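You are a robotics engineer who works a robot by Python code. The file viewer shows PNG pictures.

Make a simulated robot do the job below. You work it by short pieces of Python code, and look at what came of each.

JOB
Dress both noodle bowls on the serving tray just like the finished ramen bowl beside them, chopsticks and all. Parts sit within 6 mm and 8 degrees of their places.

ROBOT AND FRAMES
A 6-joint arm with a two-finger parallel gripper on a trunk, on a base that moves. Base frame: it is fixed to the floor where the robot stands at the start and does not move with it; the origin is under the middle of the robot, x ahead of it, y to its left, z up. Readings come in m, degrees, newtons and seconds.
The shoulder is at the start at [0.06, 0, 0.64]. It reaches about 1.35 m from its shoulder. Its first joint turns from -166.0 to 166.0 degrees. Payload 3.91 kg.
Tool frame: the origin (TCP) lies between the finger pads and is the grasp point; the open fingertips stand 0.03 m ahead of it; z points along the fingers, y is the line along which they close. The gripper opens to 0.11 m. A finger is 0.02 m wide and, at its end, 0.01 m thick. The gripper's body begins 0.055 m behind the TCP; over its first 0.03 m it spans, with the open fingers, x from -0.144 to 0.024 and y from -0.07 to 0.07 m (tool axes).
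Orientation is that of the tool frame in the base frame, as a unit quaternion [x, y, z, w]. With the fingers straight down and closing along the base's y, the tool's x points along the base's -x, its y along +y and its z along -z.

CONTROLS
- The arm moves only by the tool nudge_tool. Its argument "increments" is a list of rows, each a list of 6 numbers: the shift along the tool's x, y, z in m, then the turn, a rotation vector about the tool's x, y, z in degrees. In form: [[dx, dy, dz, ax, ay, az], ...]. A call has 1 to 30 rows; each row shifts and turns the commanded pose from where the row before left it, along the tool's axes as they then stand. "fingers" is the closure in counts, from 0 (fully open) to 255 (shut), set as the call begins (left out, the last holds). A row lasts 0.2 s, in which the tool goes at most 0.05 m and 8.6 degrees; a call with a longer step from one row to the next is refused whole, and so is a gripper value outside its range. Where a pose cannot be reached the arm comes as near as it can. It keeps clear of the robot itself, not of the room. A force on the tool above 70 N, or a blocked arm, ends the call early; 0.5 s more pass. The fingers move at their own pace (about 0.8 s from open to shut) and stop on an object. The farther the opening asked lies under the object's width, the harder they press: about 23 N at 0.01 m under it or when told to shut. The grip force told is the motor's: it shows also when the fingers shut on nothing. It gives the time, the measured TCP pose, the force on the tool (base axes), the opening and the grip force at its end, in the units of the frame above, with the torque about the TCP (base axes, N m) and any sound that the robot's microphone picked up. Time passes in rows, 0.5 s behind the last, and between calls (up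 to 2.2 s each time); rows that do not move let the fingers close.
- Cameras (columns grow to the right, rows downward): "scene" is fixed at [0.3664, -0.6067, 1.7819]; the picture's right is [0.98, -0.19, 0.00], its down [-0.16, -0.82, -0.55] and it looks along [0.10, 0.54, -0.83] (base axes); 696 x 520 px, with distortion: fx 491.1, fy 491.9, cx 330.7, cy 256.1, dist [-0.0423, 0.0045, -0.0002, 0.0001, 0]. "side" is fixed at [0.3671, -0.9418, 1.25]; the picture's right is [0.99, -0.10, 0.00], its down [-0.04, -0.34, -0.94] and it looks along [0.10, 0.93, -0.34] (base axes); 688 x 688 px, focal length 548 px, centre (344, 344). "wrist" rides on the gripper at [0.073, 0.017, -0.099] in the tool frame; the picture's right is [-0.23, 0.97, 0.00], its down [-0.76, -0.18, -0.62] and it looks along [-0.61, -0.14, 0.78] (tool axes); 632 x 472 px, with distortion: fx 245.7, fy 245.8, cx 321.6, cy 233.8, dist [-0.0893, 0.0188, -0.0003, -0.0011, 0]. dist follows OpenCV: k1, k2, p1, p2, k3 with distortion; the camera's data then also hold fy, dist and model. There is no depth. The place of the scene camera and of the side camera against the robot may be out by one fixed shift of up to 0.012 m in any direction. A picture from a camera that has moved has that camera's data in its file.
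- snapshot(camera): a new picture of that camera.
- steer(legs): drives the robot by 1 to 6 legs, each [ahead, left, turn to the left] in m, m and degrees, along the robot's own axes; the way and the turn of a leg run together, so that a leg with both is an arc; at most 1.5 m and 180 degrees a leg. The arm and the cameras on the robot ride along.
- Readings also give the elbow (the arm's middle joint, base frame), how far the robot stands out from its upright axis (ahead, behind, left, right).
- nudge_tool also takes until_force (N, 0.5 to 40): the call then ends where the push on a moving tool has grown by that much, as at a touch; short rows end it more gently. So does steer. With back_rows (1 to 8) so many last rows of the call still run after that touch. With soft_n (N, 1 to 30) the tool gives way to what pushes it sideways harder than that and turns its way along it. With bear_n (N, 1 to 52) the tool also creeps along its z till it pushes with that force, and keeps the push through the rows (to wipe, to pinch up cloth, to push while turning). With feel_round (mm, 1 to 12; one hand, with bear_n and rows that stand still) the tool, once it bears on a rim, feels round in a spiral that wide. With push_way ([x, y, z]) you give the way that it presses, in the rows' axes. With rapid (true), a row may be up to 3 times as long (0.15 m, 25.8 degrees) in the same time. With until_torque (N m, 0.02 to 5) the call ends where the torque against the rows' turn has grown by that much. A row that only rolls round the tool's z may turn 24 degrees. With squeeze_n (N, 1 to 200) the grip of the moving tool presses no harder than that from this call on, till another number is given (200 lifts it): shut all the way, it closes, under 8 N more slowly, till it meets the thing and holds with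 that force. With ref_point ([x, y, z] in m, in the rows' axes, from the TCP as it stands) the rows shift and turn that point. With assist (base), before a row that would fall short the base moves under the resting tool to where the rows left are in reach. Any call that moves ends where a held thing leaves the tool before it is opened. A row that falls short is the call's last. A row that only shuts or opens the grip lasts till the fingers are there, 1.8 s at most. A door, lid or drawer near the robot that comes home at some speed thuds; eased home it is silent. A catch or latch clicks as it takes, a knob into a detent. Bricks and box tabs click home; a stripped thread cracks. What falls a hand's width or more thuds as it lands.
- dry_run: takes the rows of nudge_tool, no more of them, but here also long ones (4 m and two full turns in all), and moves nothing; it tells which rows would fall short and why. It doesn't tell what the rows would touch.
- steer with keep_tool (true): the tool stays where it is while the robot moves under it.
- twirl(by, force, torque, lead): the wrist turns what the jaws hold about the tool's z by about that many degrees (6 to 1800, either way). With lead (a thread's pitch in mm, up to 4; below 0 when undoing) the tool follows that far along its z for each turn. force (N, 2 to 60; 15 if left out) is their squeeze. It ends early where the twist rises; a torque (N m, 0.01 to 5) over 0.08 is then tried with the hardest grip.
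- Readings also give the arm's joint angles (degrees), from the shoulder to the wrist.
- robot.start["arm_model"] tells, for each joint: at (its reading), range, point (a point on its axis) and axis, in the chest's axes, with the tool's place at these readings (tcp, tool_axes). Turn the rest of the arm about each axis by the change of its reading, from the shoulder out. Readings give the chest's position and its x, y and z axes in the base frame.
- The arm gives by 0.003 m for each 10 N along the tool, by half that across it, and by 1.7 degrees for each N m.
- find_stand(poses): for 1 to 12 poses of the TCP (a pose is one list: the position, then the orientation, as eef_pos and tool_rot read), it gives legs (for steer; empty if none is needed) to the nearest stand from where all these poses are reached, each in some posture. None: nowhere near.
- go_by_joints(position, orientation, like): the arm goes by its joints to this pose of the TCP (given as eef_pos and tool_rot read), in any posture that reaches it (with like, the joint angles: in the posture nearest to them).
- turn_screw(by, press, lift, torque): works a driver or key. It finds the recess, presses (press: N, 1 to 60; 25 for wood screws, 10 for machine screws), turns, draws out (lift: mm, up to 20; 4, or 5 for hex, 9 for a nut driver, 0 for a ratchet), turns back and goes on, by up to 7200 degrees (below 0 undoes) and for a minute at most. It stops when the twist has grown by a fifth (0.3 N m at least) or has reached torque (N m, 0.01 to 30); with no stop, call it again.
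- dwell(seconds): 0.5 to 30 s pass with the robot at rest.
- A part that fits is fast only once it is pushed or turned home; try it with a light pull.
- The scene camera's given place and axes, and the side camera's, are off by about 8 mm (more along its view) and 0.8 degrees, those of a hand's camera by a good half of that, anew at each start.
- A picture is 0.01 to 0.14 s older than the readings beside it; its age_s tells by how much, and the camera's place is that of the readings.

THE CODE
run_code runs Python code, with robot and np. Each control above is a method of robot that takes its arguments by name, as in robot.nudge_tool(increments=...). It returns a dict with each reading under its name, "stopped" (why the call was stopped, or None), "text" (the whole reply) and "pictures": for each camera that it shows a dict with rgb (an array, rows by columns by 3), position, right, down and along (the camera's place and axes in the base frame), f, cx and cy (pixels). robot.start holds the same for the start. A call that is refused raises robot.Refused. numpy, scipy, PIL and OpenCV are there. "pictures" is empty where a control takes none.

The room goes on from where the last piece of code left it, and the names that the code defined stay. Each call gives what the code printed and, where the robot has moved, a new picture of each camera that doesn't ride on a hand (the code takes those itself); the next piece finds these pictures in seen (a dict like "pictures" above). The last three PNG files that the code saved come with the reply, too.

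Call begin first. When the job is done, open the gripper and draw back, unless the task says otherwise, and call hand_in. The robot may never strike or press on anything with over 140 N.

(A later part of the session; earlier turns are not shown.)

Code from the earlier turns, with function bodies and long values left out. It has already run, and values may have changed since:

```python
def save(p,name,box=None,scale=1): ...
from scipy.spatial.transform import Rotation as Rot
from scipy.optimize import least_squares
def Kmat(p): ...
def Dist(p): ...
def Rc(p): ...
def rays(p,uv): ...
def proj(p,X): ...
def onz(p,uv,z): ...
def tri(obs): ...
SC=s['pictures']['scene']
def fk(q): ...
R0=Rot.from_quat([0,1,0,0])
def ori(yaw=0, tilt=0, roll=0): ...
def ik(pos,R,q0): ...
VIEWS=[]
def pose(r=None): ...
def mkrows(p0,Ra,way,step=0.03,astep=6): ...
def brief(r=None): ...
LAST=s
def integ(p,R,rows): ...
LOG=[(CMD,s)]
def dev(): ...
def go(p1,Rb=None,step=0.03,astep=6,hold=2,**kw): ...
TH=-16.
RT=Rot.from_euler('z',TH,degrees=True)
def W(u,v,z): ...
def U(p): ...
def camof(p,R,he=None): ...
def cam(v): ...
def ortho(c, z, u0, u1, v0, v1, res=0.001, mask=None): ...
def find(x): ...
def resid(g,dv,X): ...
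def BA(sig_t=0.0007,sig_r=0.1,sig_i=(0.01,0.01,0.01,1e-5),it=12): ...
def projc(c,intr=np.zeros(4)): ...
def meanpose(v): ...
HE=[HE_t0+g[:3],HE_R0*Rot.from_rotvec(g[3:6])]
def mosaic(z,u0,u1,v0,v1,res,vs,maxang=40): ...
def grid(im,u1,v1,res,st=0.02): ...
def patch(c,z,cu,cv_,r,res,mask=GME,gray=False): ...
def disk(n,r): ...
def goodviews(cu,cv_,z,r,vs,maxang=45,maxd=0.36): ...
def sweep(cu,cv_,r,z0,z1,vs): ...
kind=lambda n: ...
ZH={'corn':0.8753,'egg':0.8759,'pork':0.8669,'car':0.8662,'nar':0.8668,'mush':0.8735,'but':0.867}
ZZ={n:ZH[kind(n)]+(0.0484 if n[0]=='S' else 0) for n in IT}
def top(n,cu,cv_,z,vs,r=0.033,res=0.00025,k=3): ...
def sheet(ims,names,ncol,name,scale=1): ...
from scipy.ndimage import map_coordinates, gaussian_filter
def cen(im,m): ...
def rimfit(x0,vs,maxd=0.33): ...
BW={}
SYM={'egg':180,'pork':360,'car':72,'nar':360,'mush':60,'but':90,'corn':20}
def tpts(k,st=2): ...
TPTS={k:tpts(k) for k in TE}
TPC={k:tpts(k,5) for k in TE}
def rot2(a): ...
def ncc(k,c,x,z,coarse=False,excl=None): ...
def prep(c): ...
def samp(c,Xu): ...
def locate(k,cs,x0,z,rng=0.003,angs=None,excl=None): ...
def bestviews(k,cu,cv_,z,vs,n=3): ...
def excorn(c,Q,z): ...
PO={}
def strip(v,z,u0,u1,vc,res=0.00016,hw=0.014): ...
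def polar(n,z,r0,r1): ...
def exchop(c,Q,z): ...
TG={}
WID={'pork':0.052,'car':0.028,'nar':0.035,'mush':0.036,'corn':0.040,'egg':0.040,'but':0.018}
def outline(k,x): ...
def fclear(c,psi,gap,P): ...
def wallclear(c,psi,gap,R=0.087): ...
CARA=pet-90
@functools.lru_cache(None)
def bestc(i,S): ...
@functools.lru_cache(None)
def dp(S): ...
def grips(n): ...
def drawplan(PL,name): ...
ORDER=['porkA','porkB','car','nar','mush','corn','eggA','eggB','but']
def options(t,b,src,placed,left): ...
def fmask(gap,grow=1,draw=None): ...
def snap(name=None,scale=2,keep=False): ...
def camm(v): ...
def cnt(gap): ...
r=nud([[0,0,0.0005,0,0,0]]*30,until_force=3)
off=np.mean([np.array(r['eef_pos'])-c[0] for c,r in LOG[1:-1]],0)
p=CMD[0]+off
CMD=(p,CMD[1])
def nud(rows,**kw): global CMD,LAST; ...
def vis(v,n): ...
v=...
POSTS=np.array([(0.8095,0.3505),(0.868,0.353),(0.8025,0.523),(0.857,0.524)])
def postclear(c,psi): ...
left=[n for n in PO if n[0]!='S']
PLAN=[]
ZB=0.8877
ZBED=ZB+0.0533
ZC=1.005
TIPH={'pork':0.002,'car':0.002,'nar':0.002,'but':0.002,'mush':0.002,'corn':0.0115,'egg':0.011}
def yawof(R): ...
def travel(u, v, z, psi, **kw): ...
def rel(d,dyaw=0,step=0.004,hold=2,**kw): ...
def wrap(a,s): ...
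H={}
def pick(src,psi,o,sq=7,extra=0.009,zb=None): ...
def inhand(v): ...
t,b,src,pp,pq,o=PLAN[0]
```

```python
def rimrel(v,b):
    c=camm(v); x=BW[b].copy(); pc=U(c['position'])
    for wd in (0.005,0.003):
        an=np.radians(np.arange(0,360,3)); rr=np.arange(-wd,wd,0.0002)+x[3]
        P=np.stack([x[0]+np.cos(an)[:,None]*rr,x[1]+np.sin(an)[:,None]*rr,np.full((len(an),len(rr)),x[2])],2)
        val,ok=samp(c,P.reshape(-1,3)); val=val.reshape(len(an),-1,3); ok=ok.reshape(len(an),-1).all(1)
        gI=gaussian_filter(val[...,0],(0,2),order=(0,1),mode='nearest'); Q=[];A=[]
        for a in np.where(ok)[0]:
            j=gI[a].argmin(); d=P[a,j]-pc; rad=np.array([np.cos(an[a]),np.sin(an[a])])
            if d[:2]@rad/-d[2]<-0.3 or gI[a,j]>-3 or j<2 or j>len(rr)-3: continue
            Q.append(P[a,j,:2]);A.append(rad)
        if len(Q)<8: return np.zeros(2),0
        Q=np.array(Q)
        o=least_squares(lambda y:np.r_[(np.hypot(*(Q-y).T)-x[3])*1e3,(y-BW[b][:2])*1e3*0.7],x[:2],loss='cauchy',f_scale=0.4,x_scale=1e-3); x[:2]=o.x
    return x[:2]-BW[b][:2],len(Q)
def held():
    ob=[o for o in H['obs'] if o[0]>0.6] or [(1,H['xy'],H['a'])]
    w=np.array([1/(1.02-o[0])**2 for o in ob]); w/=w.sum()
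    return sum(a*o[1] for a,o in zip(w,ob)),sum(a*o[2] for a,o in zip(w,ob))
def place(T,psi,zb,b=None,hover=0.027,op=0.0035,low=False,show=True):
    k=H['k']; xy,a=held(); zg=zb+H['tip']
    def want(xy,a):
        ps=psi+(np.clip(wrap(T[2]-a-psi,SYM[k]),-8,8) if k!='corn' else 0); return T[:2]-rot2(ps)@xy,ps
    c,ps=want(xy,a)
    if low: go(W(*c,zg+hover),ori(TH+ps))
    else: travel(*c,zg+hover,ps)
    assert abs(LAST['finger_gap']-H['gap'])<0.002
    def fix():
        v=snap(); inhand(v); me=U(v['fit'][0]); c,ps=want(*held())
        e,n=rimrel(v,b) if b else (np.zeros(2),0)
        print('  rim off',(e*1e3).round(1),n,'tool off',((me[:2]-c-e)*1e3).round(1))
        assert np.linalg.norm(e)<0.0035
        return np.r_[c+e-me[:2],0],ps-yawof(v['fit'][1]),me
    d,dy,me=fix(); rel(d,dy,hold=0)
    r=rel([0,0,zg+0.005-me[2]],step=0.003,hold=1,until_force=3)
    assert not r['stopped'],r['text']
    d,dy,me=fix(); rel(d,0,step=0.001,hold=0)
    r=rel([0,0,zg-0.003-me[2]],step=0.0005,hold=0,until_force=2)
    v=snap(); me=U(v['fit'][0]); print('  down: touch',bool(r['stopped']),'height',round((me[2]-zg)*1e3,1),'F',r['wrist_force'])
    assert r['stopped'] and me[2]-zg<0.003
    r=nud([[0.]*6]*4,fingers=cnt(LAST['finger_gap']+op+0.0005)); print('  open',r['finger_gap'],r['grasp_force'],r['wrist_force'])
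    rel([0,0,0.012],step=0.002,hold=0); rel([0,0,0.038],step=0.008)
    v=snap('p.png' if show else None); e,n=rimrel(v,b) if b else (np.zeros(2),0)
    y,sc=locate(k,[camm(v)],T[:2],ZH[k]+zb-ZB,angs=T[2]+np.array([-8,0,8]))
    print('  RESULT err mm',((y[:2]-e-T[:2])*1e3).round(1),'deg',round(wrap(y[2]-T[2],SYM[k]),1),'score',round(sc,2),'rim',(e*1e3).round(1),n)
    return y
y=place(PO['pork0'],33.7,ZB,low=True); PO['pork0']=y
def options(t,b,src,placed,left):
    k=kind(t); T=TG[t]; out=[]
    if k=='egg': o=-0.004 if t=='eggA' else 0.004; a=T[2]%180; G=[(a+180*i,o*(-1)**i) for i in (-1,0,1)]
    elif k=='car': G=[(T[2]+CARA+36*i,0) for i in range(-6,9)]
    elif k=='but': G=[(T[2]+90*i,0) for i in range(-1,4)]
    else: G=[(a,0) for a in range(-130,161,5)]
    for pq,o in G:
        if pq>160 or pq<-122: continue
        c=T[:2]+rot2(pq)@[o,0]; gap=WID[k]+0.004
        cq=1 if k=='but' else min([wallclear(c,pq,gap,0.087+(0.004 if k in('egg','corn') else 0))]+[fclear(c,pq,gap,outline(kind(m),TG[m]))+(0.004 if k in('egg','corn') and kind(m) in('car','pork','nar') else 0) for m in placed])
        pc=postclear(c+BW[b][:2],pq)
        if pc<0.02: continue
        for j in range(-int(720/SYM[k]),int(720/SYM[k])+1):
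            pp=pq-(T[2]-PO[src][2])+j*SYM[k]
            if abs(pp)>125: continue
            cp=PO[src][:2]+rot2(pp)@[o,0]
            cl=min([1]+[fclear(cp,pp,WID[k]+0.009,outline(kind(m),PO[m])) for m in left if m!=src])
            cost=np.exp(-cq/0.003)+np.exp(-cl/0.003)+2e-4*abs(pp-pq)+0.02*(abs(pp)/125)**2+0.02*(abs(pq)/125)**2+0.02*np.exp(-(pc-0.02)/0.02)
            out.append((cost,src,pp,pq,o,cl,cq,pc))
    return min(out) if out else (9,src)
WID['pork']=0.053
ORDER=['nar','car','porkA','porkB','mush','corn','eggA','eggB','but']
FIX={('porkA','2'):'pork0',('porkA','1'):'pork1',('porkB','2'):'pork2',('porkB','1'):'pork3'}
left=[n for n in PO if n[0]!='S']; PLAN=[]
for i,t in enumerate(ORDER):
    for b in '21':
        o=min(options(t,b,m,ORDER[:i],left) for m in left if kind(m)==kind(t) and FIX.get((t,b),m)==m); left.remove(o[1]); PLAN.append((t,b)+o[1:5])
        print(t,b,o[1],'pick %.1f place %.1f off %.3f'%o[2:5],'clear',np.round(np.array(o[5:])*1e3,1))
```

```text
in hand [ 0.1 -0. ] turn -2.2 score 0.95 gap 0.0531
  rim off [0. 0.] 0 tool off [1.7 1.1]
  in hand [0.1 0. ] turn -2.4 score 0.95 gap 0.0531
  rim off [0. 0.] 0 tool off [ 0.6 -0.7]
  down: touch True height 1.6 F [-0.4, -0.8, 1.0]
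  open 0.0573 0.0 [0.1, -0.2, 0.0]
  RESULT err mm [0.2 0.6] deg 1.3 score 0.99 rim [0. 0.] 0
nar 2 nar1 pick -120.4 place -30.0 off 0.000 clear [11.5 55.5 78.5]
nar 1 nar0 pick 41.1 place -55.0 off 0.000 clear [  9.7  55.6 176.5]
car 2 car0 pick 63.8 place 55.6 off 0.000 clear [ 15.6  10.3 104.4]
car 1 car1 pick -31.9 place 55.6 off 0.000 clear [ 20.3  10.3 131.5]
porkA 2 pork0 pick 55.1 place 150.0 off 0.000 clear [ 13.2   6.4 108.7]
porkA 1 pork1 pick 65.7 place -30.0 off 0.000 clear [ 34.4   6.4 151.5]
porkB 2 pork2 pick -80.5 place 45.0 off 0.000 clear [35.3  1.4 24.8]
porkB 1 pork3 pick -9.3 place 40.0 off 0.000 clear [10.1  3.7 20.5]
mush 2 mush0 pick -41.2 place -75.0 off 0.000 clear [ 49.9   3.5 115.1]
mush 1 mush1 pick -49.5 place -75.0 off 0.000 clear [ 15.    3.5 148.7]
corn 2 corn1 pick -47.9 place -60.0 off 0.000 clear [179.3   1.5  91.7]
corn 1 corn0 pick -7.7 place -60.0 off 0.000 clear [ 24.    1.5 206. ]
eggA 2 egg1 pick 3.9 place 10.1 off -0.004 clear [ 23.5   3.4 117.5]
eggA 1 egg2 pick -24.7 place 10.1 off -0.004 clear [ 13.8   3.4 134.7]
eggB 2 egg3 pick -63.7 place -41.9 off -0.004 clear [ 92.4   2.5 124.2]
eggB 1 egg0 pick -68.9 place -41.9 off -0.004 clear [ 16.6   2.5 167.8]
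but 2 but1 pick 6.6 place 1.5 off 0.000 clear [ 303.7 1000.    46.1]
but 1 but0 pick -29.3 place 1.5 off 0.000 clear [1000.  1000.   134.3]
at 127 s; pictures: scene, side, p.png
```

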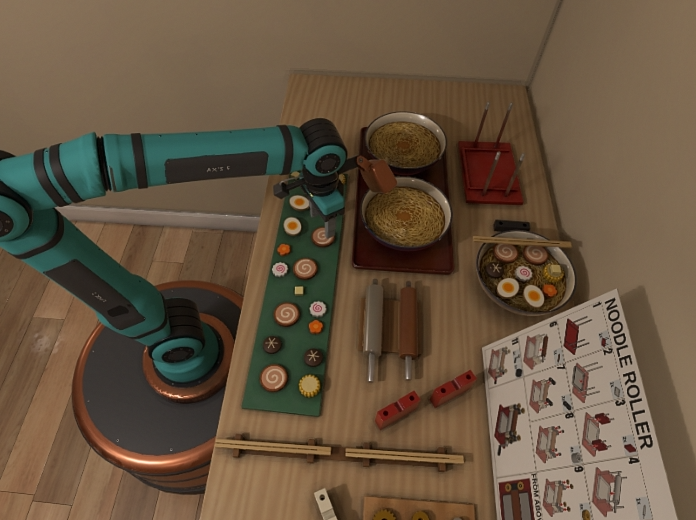

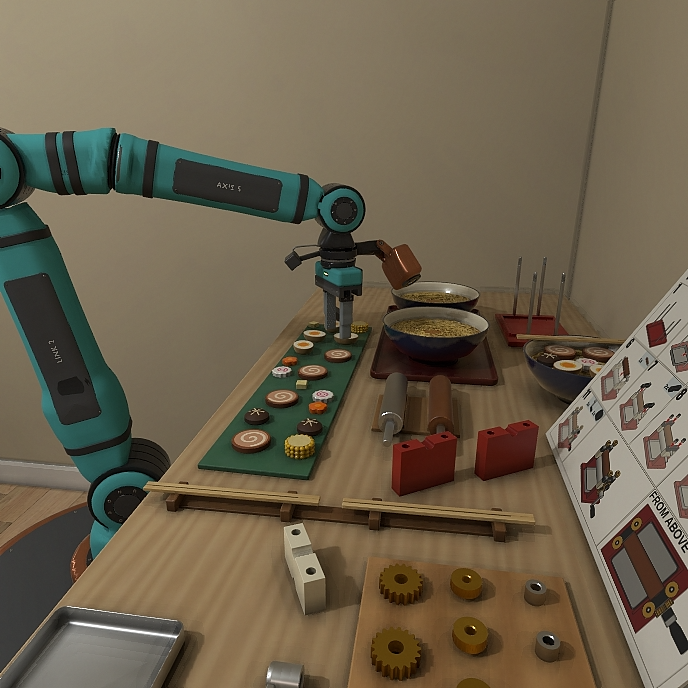

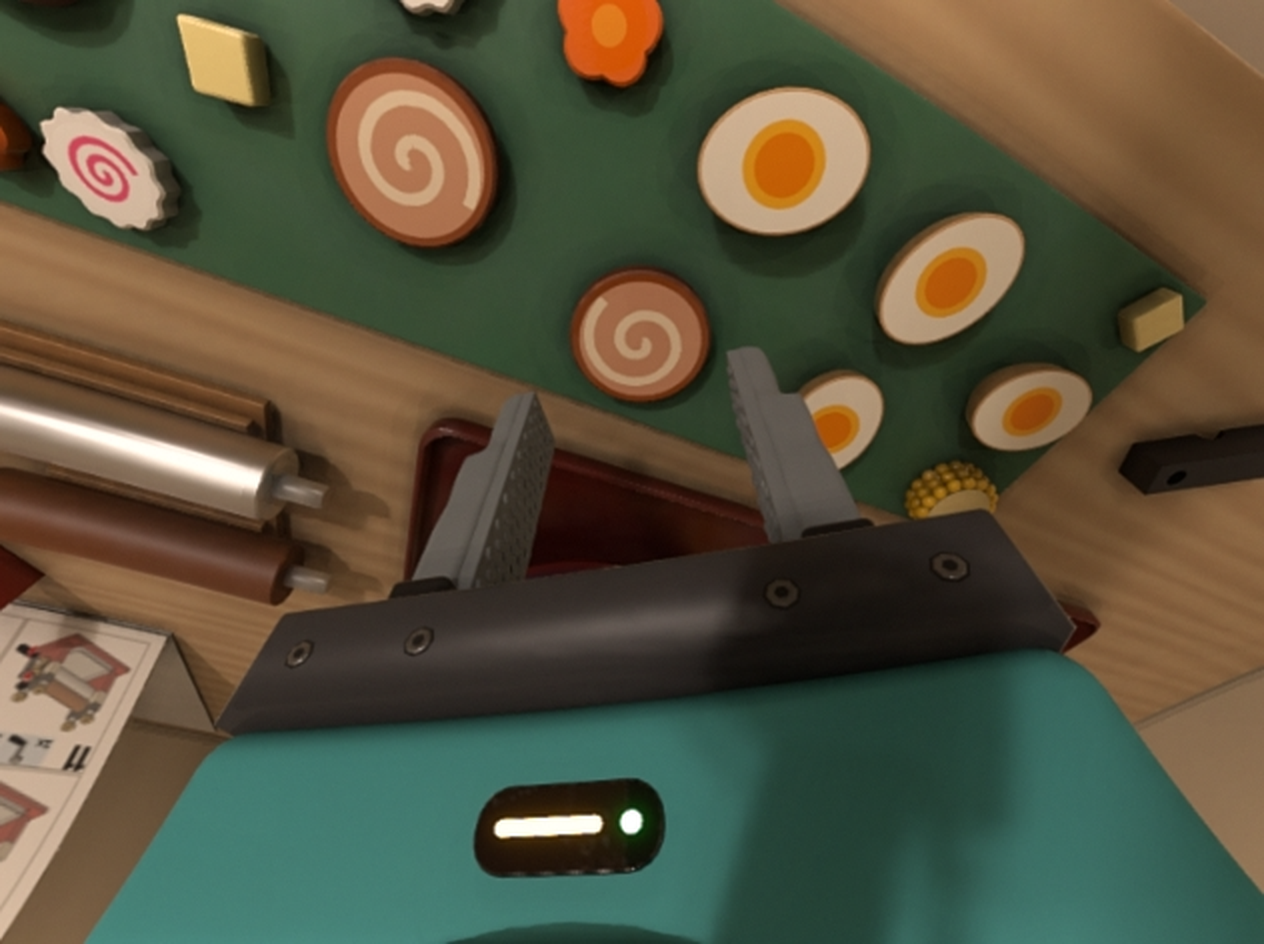

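```python
DONE={}
def target(t,b):
    T=TG[t].copy()
    if t.startswith('pork'): T[:2]*=1-0.0004/0.06
    T[:2]+=BW[b][:2]; return T
def job(i,**kw):
    t,b,src,pp,pq,o=PLAN[i]; print('==',t,'bowl',b)
    pick(src,pp,o)
    DONE[t,b]=place(target(t,b),pq,ZBED+(ZH['corn']-0.8577 if t=='but' else 0),b,**kw)
job(0)
```

```text
== nar bowl 2
nar1 seen off map by [ 0.2 -6.1  2.3] 0.82
Traceback (most recent call last):
  File "code29", line 11, in <module>
    job(0)
    ~~~^^^
  File "code29", line 9, in job
    pick(src,pp,o)
    ~~~~^^^^^^^^^^
  File "code27", line 37, in pick
    assert sc>0.6 and np.linalg.norm(y[:2]-x[:2])<0.004
           ^^^^^^^^^^^^^^^^^^^^^^^^^^^^^^^^^^^^^^^^^^^^
AssertionError
at 136 s; pictures: scene, side
```

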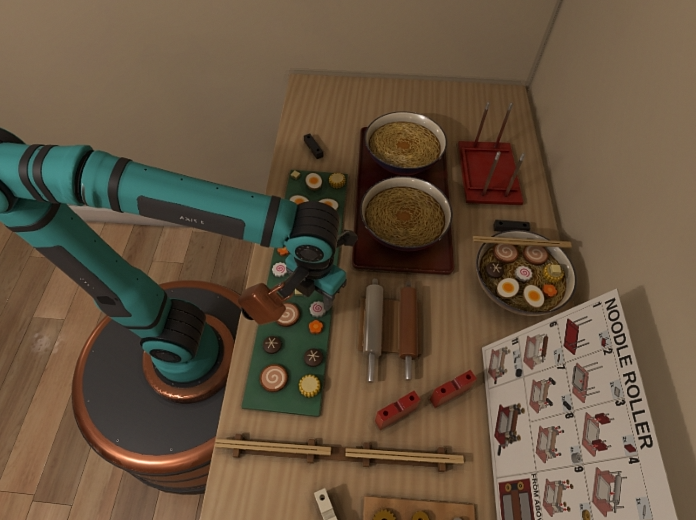

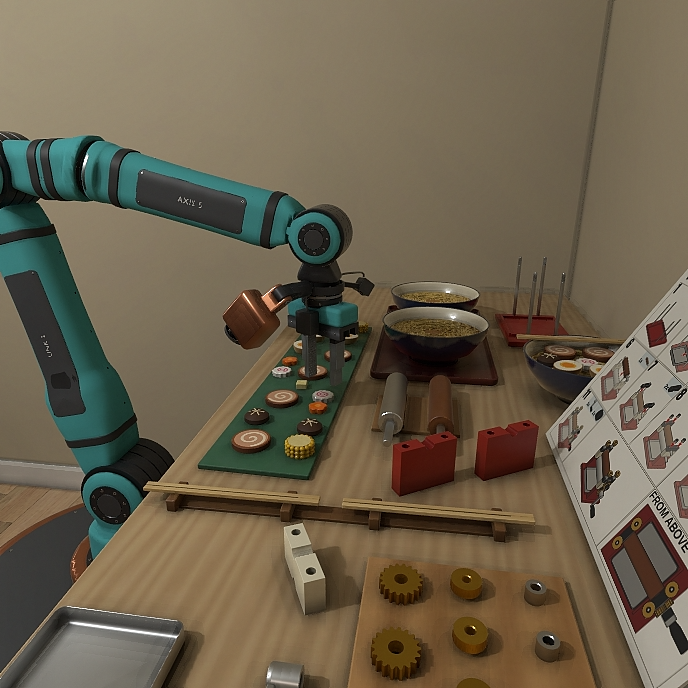

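```python
v=snap('a.png')
for n in ['nar1','car1','but1','pork2']:
    y,sc=locate(kind(n),[camm(v)],PO[n][:2],ZZ[n],rng=0.0075,angs=PO[n][2]+np.array([-8,0,8])); print(n,((y-PO[n])*[1e3,1e3,1]).round(1),round(sc,2))
    if n=='nar1': PO[n]=y
print(fclear(PO['nar1'][:2],-120,0.044,outline('car',PO['car1'])), fclear(PO['nar1'][:2],-90,0.044,outline('car',PO['car1'])))
```

```text
nar1 [ 0.2 -6.1  2.4] 0.82
car1 [-0.5  0.   0.3] 0.86
but1 [-0.1 -0.1 -0.2] 0.98
pork2 [ 0.6 -3.6 -1.9] 0.66
0.011126646572792042 0.023545897658842175
at 136 s; pictures: a.png
```

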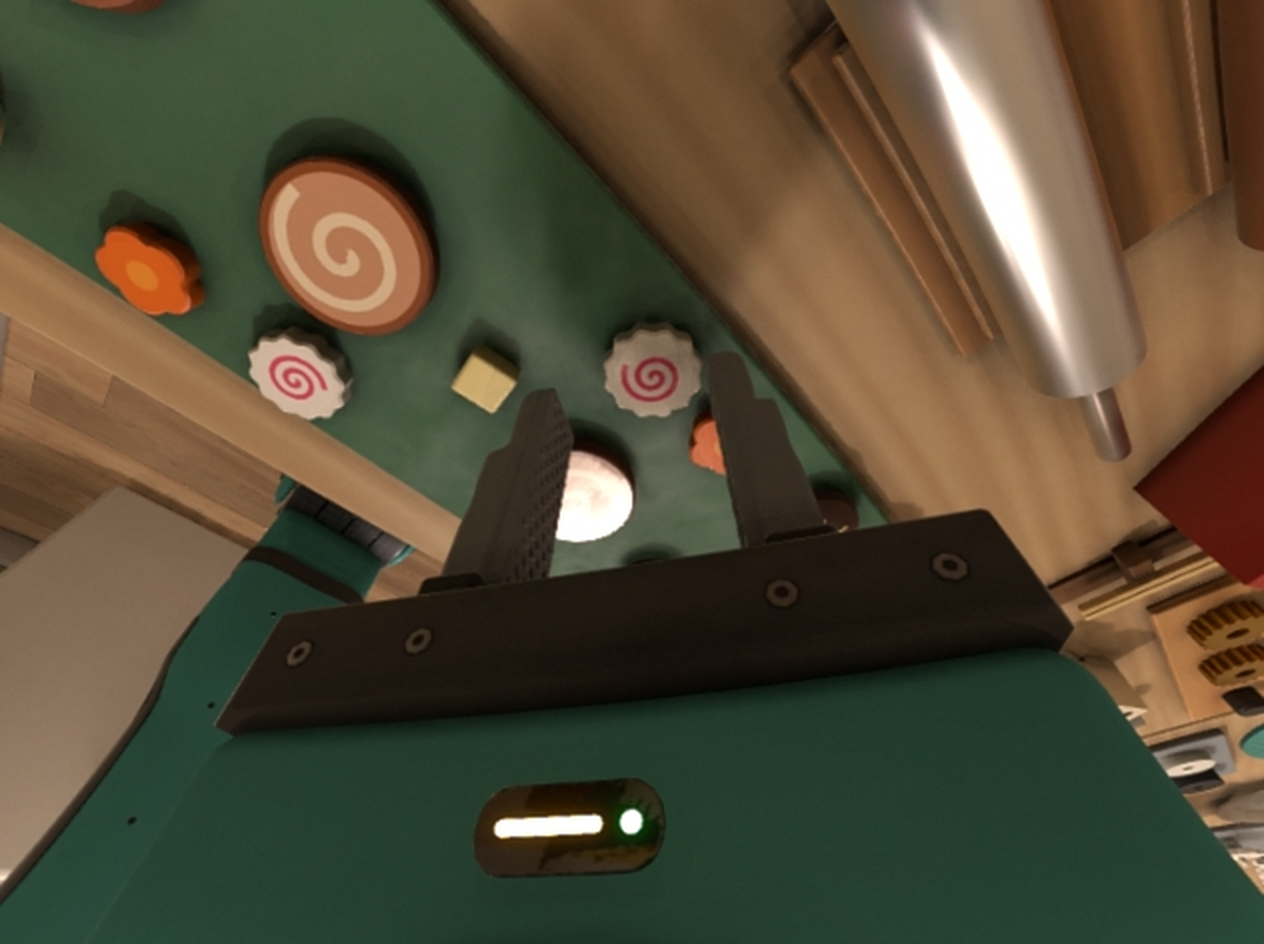

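```python
PLAN[0]=('nar','2','nar1',-118.0,-30,0)
job(0)
```

```text
== nar bowl 2
nar1 seen off map by [-0.3 -0.8 -1.2] 0.8
no 2nd fix 0.7357438396992095 [ 0.0022 -0.0014 -0.0032]
grip 0.0329 6.3 F [-0.5, 0.7, -0.2] tip height 0.8
  in hand [ 1.1 -0.5] turn 4.4 score 0.6 gap 0.0329
  in hand [ 1.2 -0.6] turn -0.7 score 0.62 gap 0.0329
  rim off [-0.2  0.1] 74 tool off [3.4 0.6]
  in hand [ 1.1 -0.6] turn 0.1 score 0.62 gap 0.0329
  rim off [-0.2  0.3] 65 tool off [0.1 0.2]
  down: touch True height 0.4 F [-0.1, -0.7, 1.2]
  open 0.0369 0.1 [0.1, 0.6, -0.1]
  RESULT err mm [-1.1 -0.3] deg -1.0 score 0.97 rim [-0.1 -0.6] 89
at 165 s; pictures: scene, side, h.png, p.png
```

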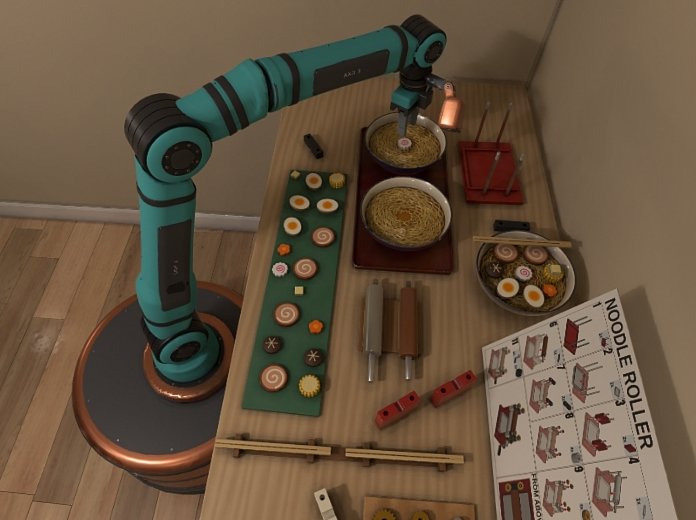

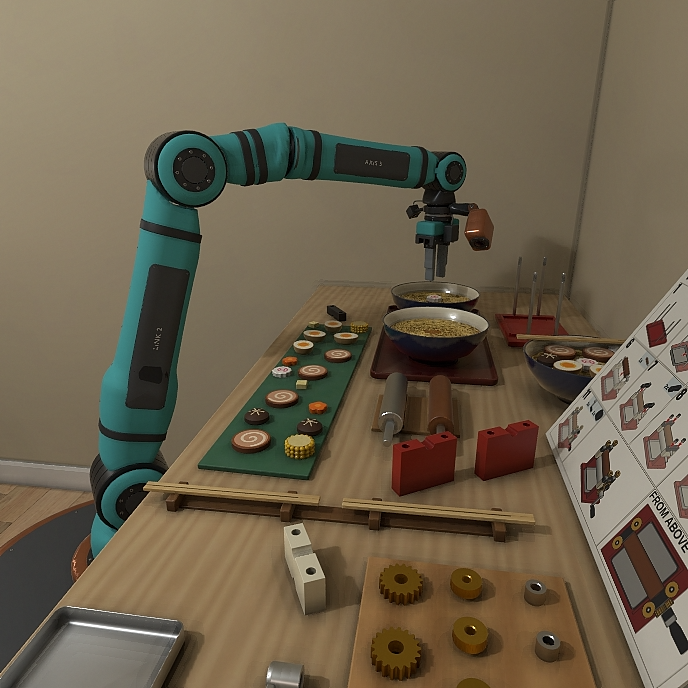

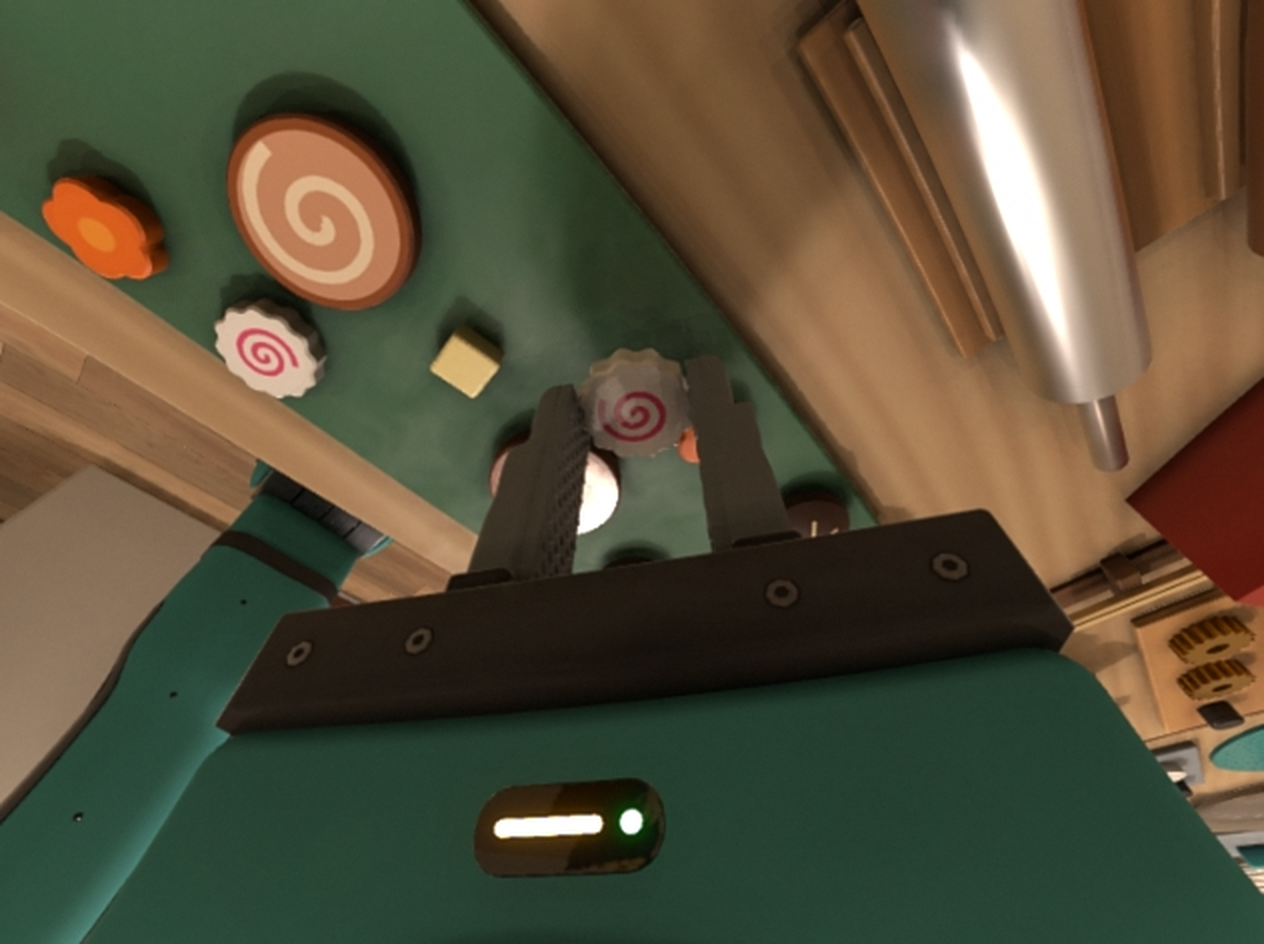

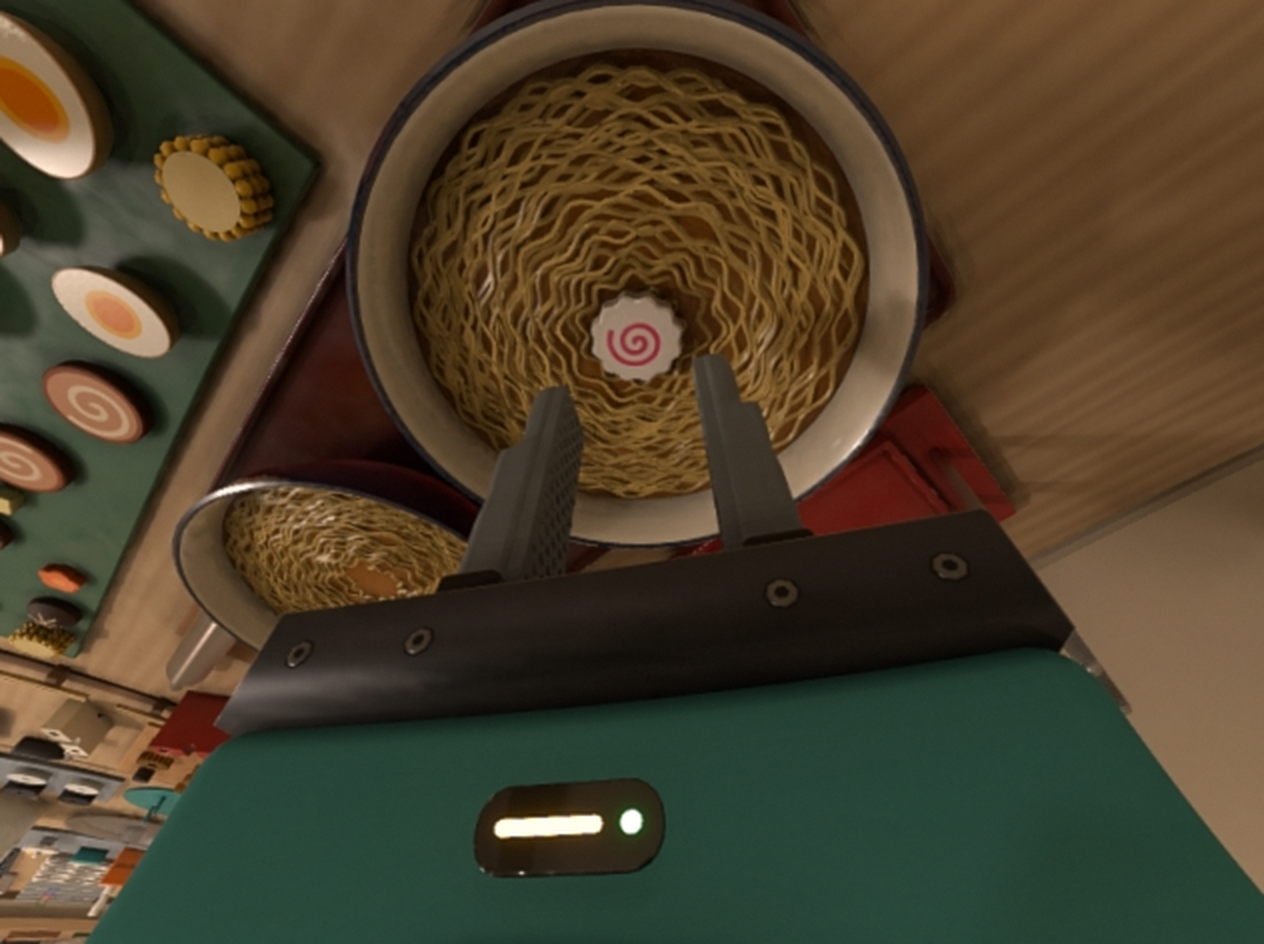

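```python
def feat(a,k):
    l=np.log(np.maximum(a,0)+10); m=l.mean(1,keepdims=True)
    return np.c_[(l-m),m*{'nar':0.3,'car':0.3,'mush':1.5,'pork':0.8}.get(k,0.8)]
def ncc(k,c,x,z,coarse=False,excl=None):
    P,T=(TPC if coarse else TPTS)[k]; Q=P@rot2(x[2]).T+x[:2]
    val,ok=samp(c,np.c_[Q,np.full(len(Q),z)])
    if excl is not None: ok&=~excl(c,Q,z)
    if ok.mean()<0.4: return -1
    a=feat(val[ok],k); b=feat(T[ok],k); a-=a.mean(0); b-=b.mean(0)
    return (a*b).sum()/np.sqrt((a*a).sum()*(b*b).sum())
WID['nar']=0.034
job(1); job(2)
```

```text
== nar bowl 1
nar0 seen off map by [0.6 0.  0.1] 0.98
grip 0.0329 6.4 F [-0.2, 0.0, 0.5] tip height 0.3
  in hand [-0.9 -0.4] turn 0.5 score 0.97 gap 0.0329
  in hand [-0.8 -0.3] turn 0.5 score 0.91 gap 0.0329
  rim off [-0.4 -0.3] 73 tool off [2.6 1.4]
  in hand [-0.8 -0.3] turn 0.3 score 0.91 gap 0.0329
  rim off [-0.5  0.4] 64 tool off [-0.3  1. ]
  down: touch True height -0.1 F [0.6, 0.2, -0.3]
  open 0.0366 0.0 [-0.7, 0.7, -0.1]
  RESULT err mm [ 0.1 -1.2] deg -0.8 score 0.99 rim [ 0.1 -0.2] 86
== car bowl 2
car0 seen off map by [-0.6  0.2  1. ] 0.94
grip 0.0272 6.0 F [0.6, -0.6, 0.2] tip height 2.5
  in hand [1.1 0.1] turn -0.7 score 0.82 gap 0.0272
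  in hand [ 1.7 -0.3] turn -3.8 score 0.73 gap 0.0272
  rim off [-0.6 -0.1] 65 tool off [ 4.6 -0.3]
  in hand [ 1.8 -0.1] turn -0.1 score 0.76 gap 0.0272
  rim off [-0.2 -0. ] 48 tool off [0.  0.5]
  down: touch True height -0.3 F [-0.2, -0.4, 1.2]
  open 0.0312 0.0 [0.0, -0.1, 0.0]
  RESULT err mm [-0.1  1.8] deg 7.5 score 0.8 rim [-0.9  0.1] 71
at 227 s; pictures: scene, side, h.png, p.png
```

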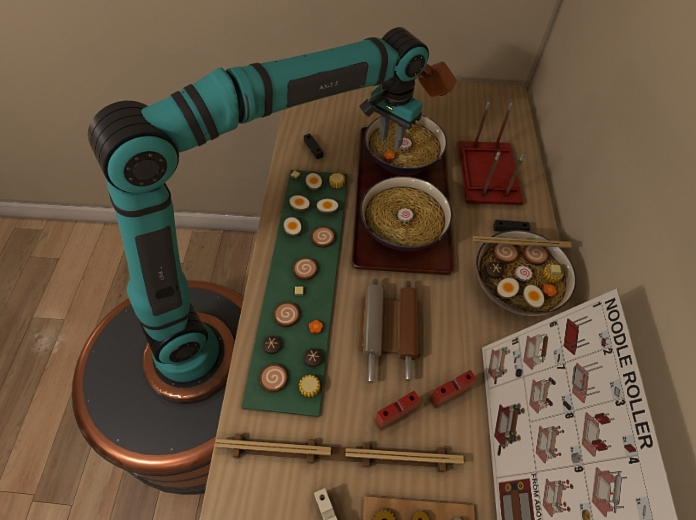

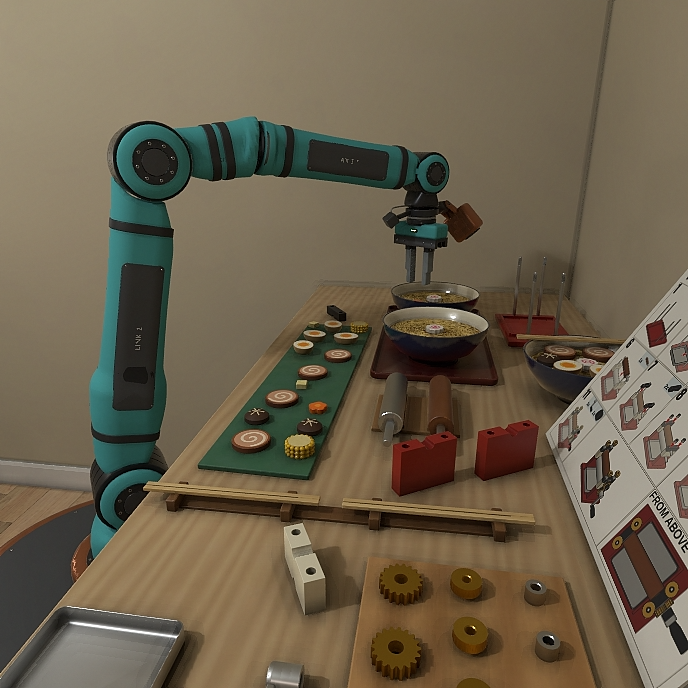

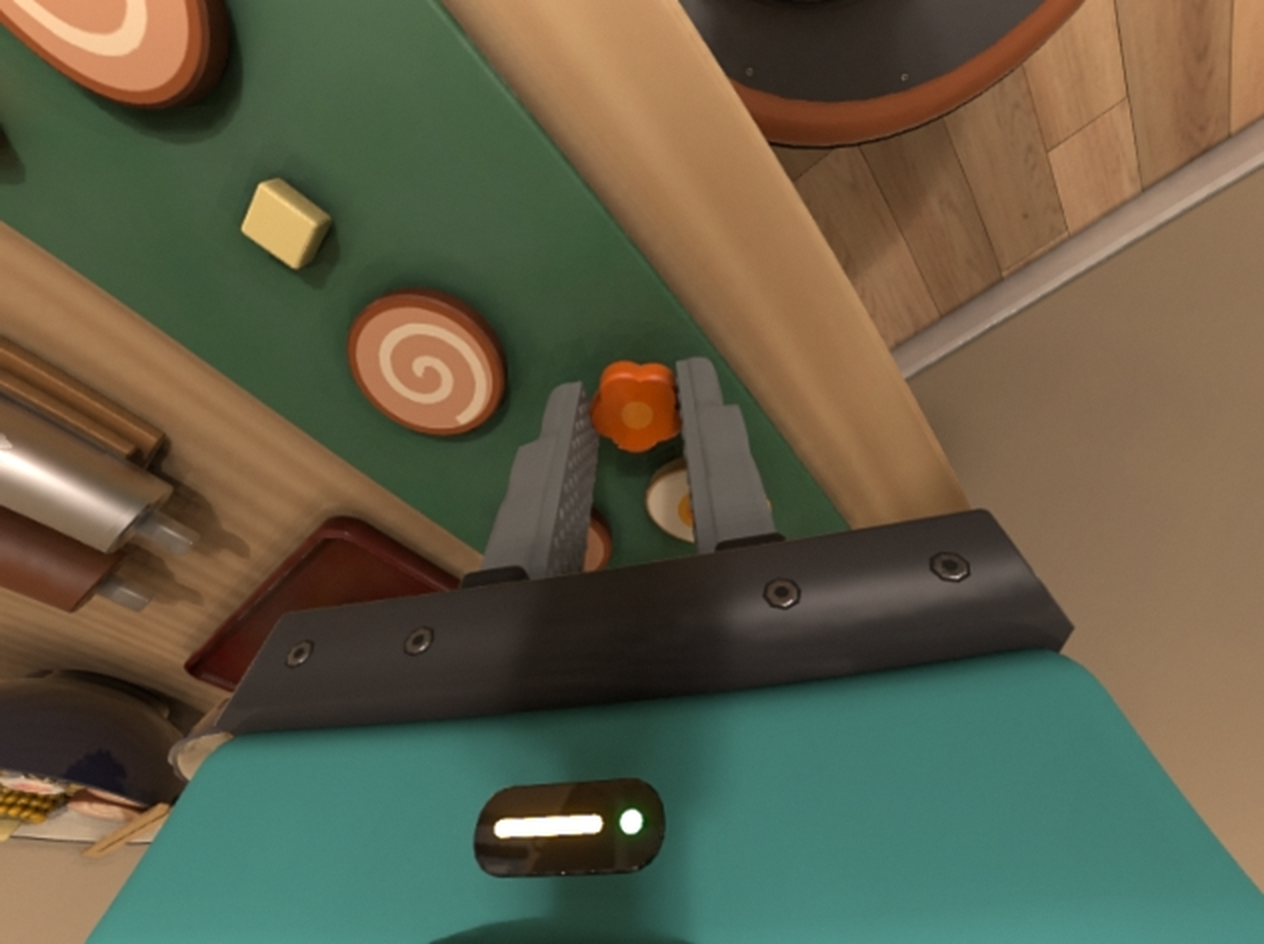

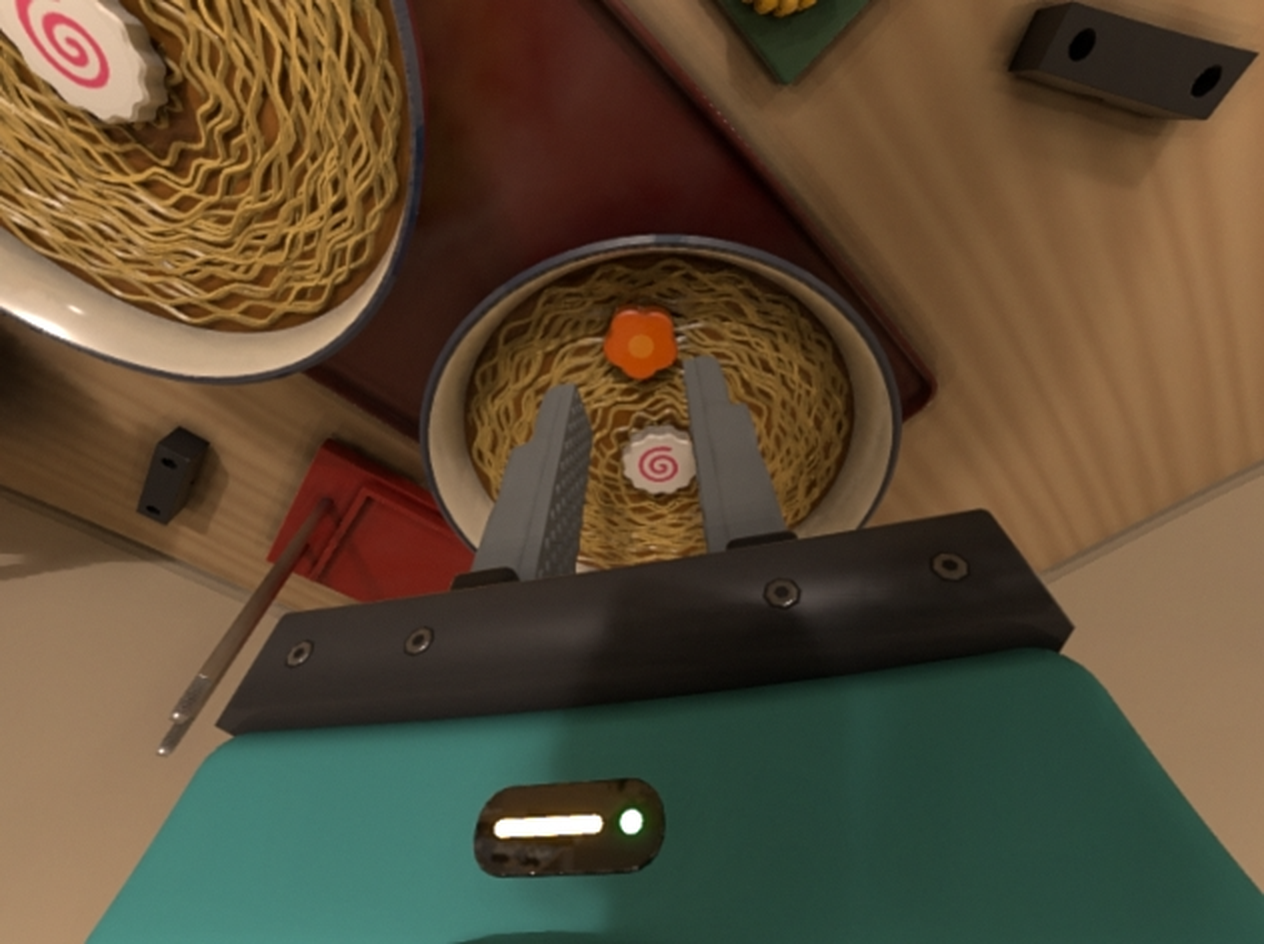

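```python
def look(u,v,psi=90,tilt=20,z=0.99,name=None):
    R=ori(TH+psi,tilt); p=W(u,v,0)-R.apply(HE[0]); p[2]=z
    if abs(yawof(CMD[1])-psi)>1 or CMD[0][2]<0.98 or np.linalg.norm(p[:2]-CMD[0][:2])>0.15:
        if abs((CMD[1]*R0.inv()).as_euler('xyz',degrees=True)[1])>1: unlook()
        travel(*U(p)[:2],ZC+0.01,psi,fingers=0)
    go(p,R,step=0.02,astep=5,fingers=0)
    return snap(name)
def unlook(): go(np.r_[CMD[0][:2],max(CMD[0][2],ZC+0.01)],ori(TH+yawof(CMD[1])))
def check(v,b,ts,quiet=False):
    e,n=rimrel(v,b); out={}
    for t in ts:
        k=kind(t); T=TG[t].copy(); T[:2]+=BW[b][:2]; z=ZZ['S_'+t]+0.005
        y,sc=locate(k,[camm(v)],T[:2]+e,z,angs=T[2]+np.array([-8,0,8]))
        out[t]=np.r_[(y[:2]-e-T[:2])*1e3,wrap(y[2]-T[2],SYM[k]),sc]
        if not quiet: print(t,b,'err mm,deg,score',out[t].round(2),'rim',(e*1e3).round(1),n)
    return out
T=target('car','2'); v=look(*T[:2],name='a.png'); check(v,'2',['car','nar'])
for i in (6,7,8,9): print(locate('car',[cam(VIEWS[i])],PO['S_car'][:2],ZZ['S_car'],angs=[25,33,41]))
sheet([np.rot90(patch(cam(VIEWS[9]),ZZ['S_car'],*PO['S_car'][:2],0.025,0.0001)[0],-1),patch(cam(v),ZZ['S_car']+0.005,*T[:2],0.025,0.0001)[0]],['sample','mine'],2,'b.png')
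```

```text
car 2 err mm,deg,score [-0.4   0.58  1.71  0.82] rim [0.1 0.4] 53
nar 2 err mm,deg,score [-0.83 -1.12 -1.87  0.99] rim [0.1 0.4] 53
(array([ 0.9154,  0.06  , 33.5326]), np.float64(0.7257110199746869))
(array([ 0.915 ,  0.0599, 32.6107]), np.float64(0.795460111118087))
(array([ 0.915 ,  0.06  , 34.0232]), np.float64(0.7343485181137955))
(array([ 0.915 ,  0.06  , 34.0627]), np.float64(0.7693930938660904))
at 231 s; pictures: scene, side, a.png, b.png
```

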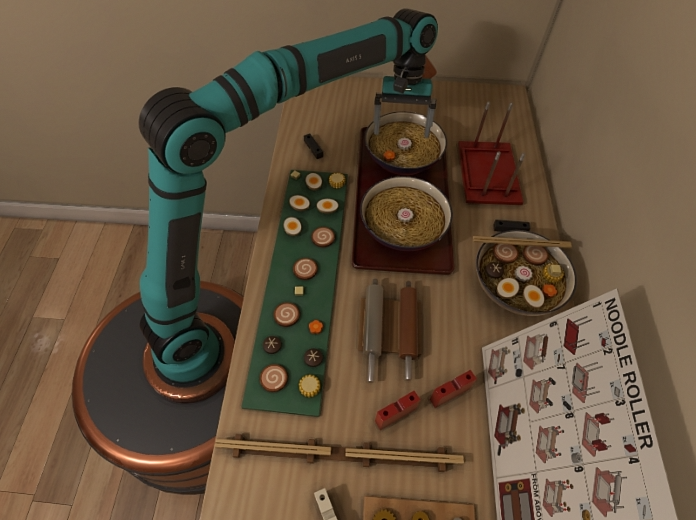

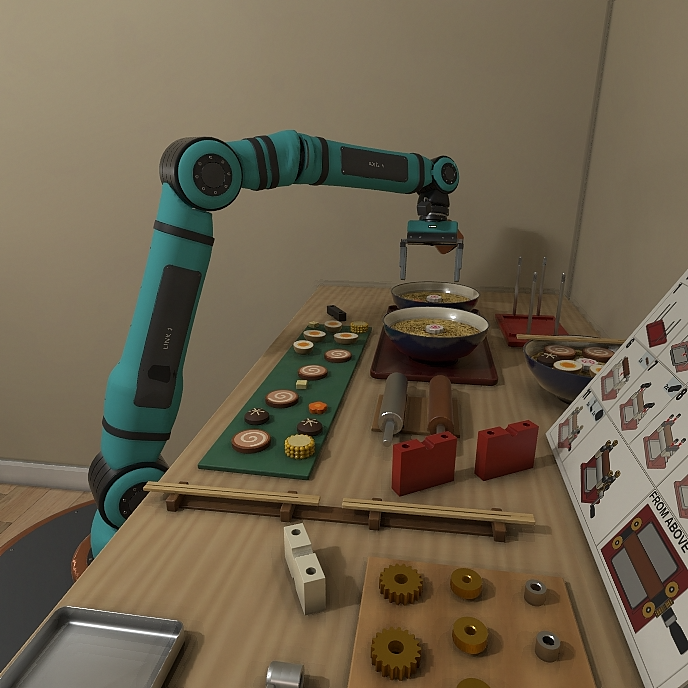

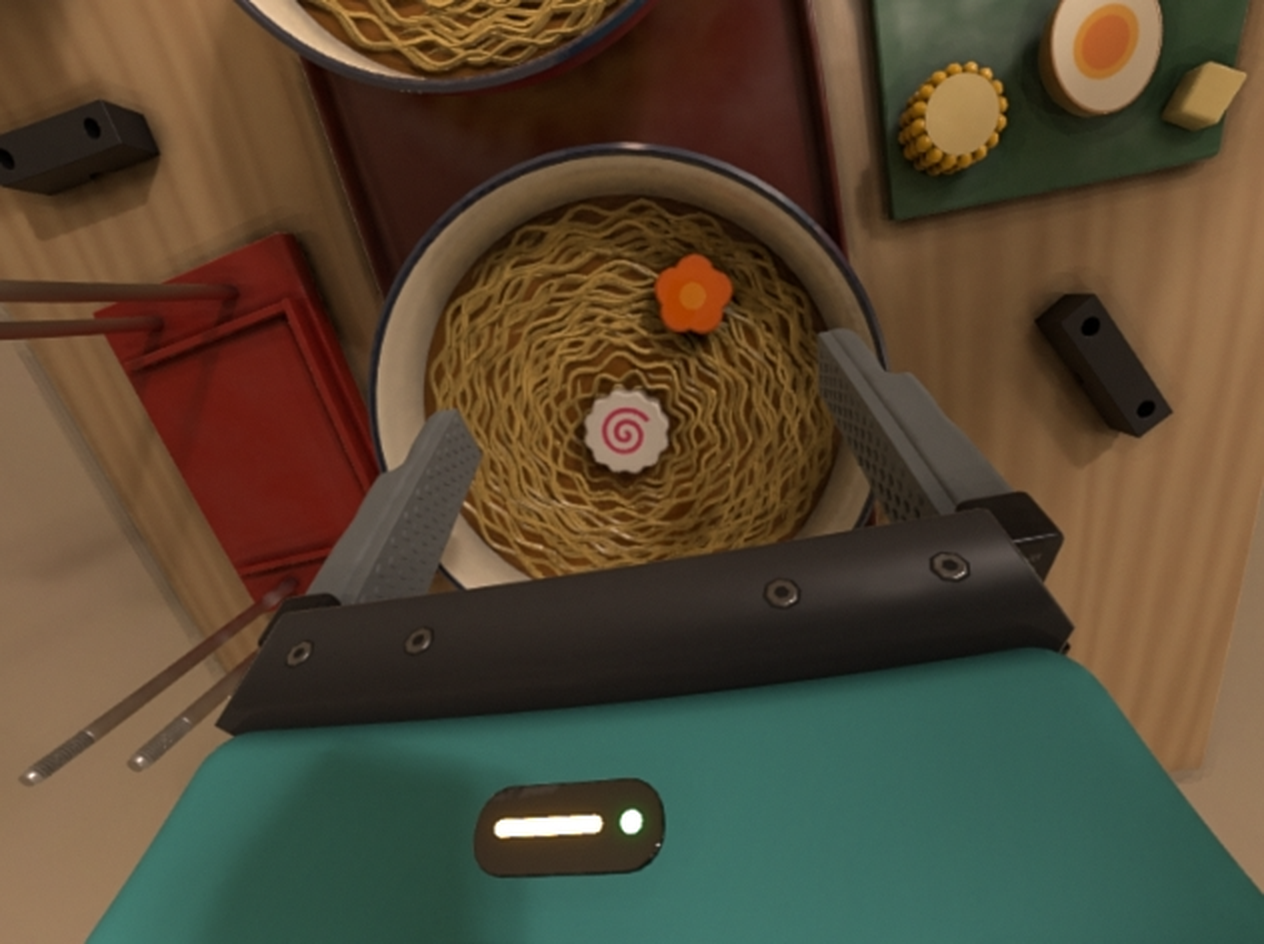

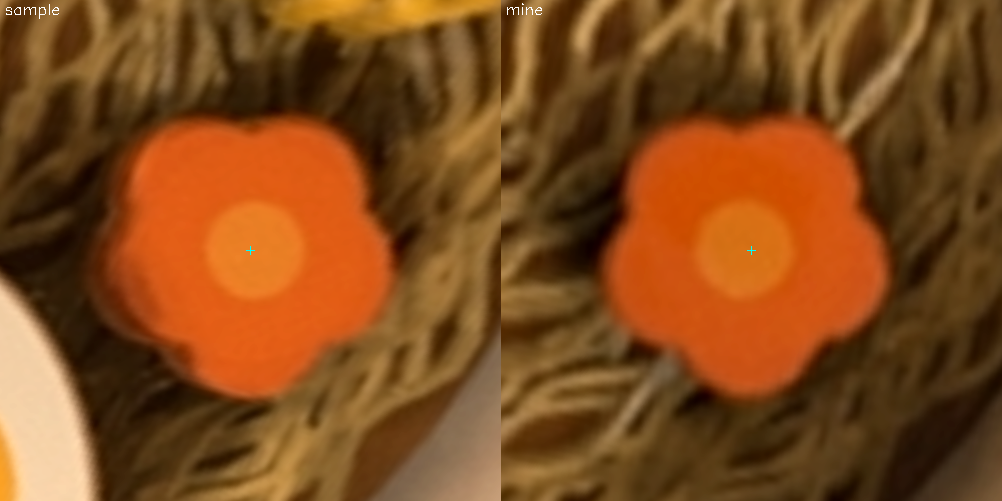

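```python
unlook(); job(3); job(4)
```

```text
== car bowl 1
car1 seen off map by [-0.2  0.6 -0.3] 0.9
grip 0.027 6.0 F [1.0, 0.8, 0.2] tip height 1.6
  in hand [-1.6  0.1] turn -4.3 score 0.66 gap 0.027
  in hand [ 0.9 -1.3] turn 1.1 score 0.74 gap 0.027
  rim off [0.  0.1] 67 tool off [3.7 1.1]
  in hand [ 1.3 -1.2] turn 1.1 score 0.74 gap 0.027
  rim off [0.4 0.5] 47 tool off [0.8 0.5]
  down: touch True height -1.3 F [-0.4, -0.3, 0.5]
  open 0.031 0.1 [0.6, -0.3, 0.7]
  RESULT err mm [-1.   1.1] deg 7.8 score 0.8 rim [ 0.9 -0.2] 71
== porkA bowl 2
pork0 seen off map by [ 0.5  0.1 -0.3] 0.99
grip 0.0529 5.9 F [-0.1, 0.5, -0.4] tip height 2.7
  in hand [-0.5 -0.2] turn 0.7 score 0.97 gap 0.0529
  in hand [-0.5 -0.2] turn 0.0 score 0.81 gap 0.0529
  rim off [0.4 0.8] 59 tool off [ 5.  -1.7]
  in hand [-0.4 -0.3] turn 1.2 score 0.81 gap 0.0529
  rim off [-0.7  0.6] 52 tool off [-0.7  0.9]
  down: touch True height -0.6 F [-0.6, 0.5, 0.1]
  open 0.0571 0.1 [0.3, -0.3, -0.4]
  RESULT err mm [0.9 0.2] deg 0.6 score 0.98 rim [-0.7 -0.1] 63
at 291 s; pictures: scene, side, h.png, p.png
```

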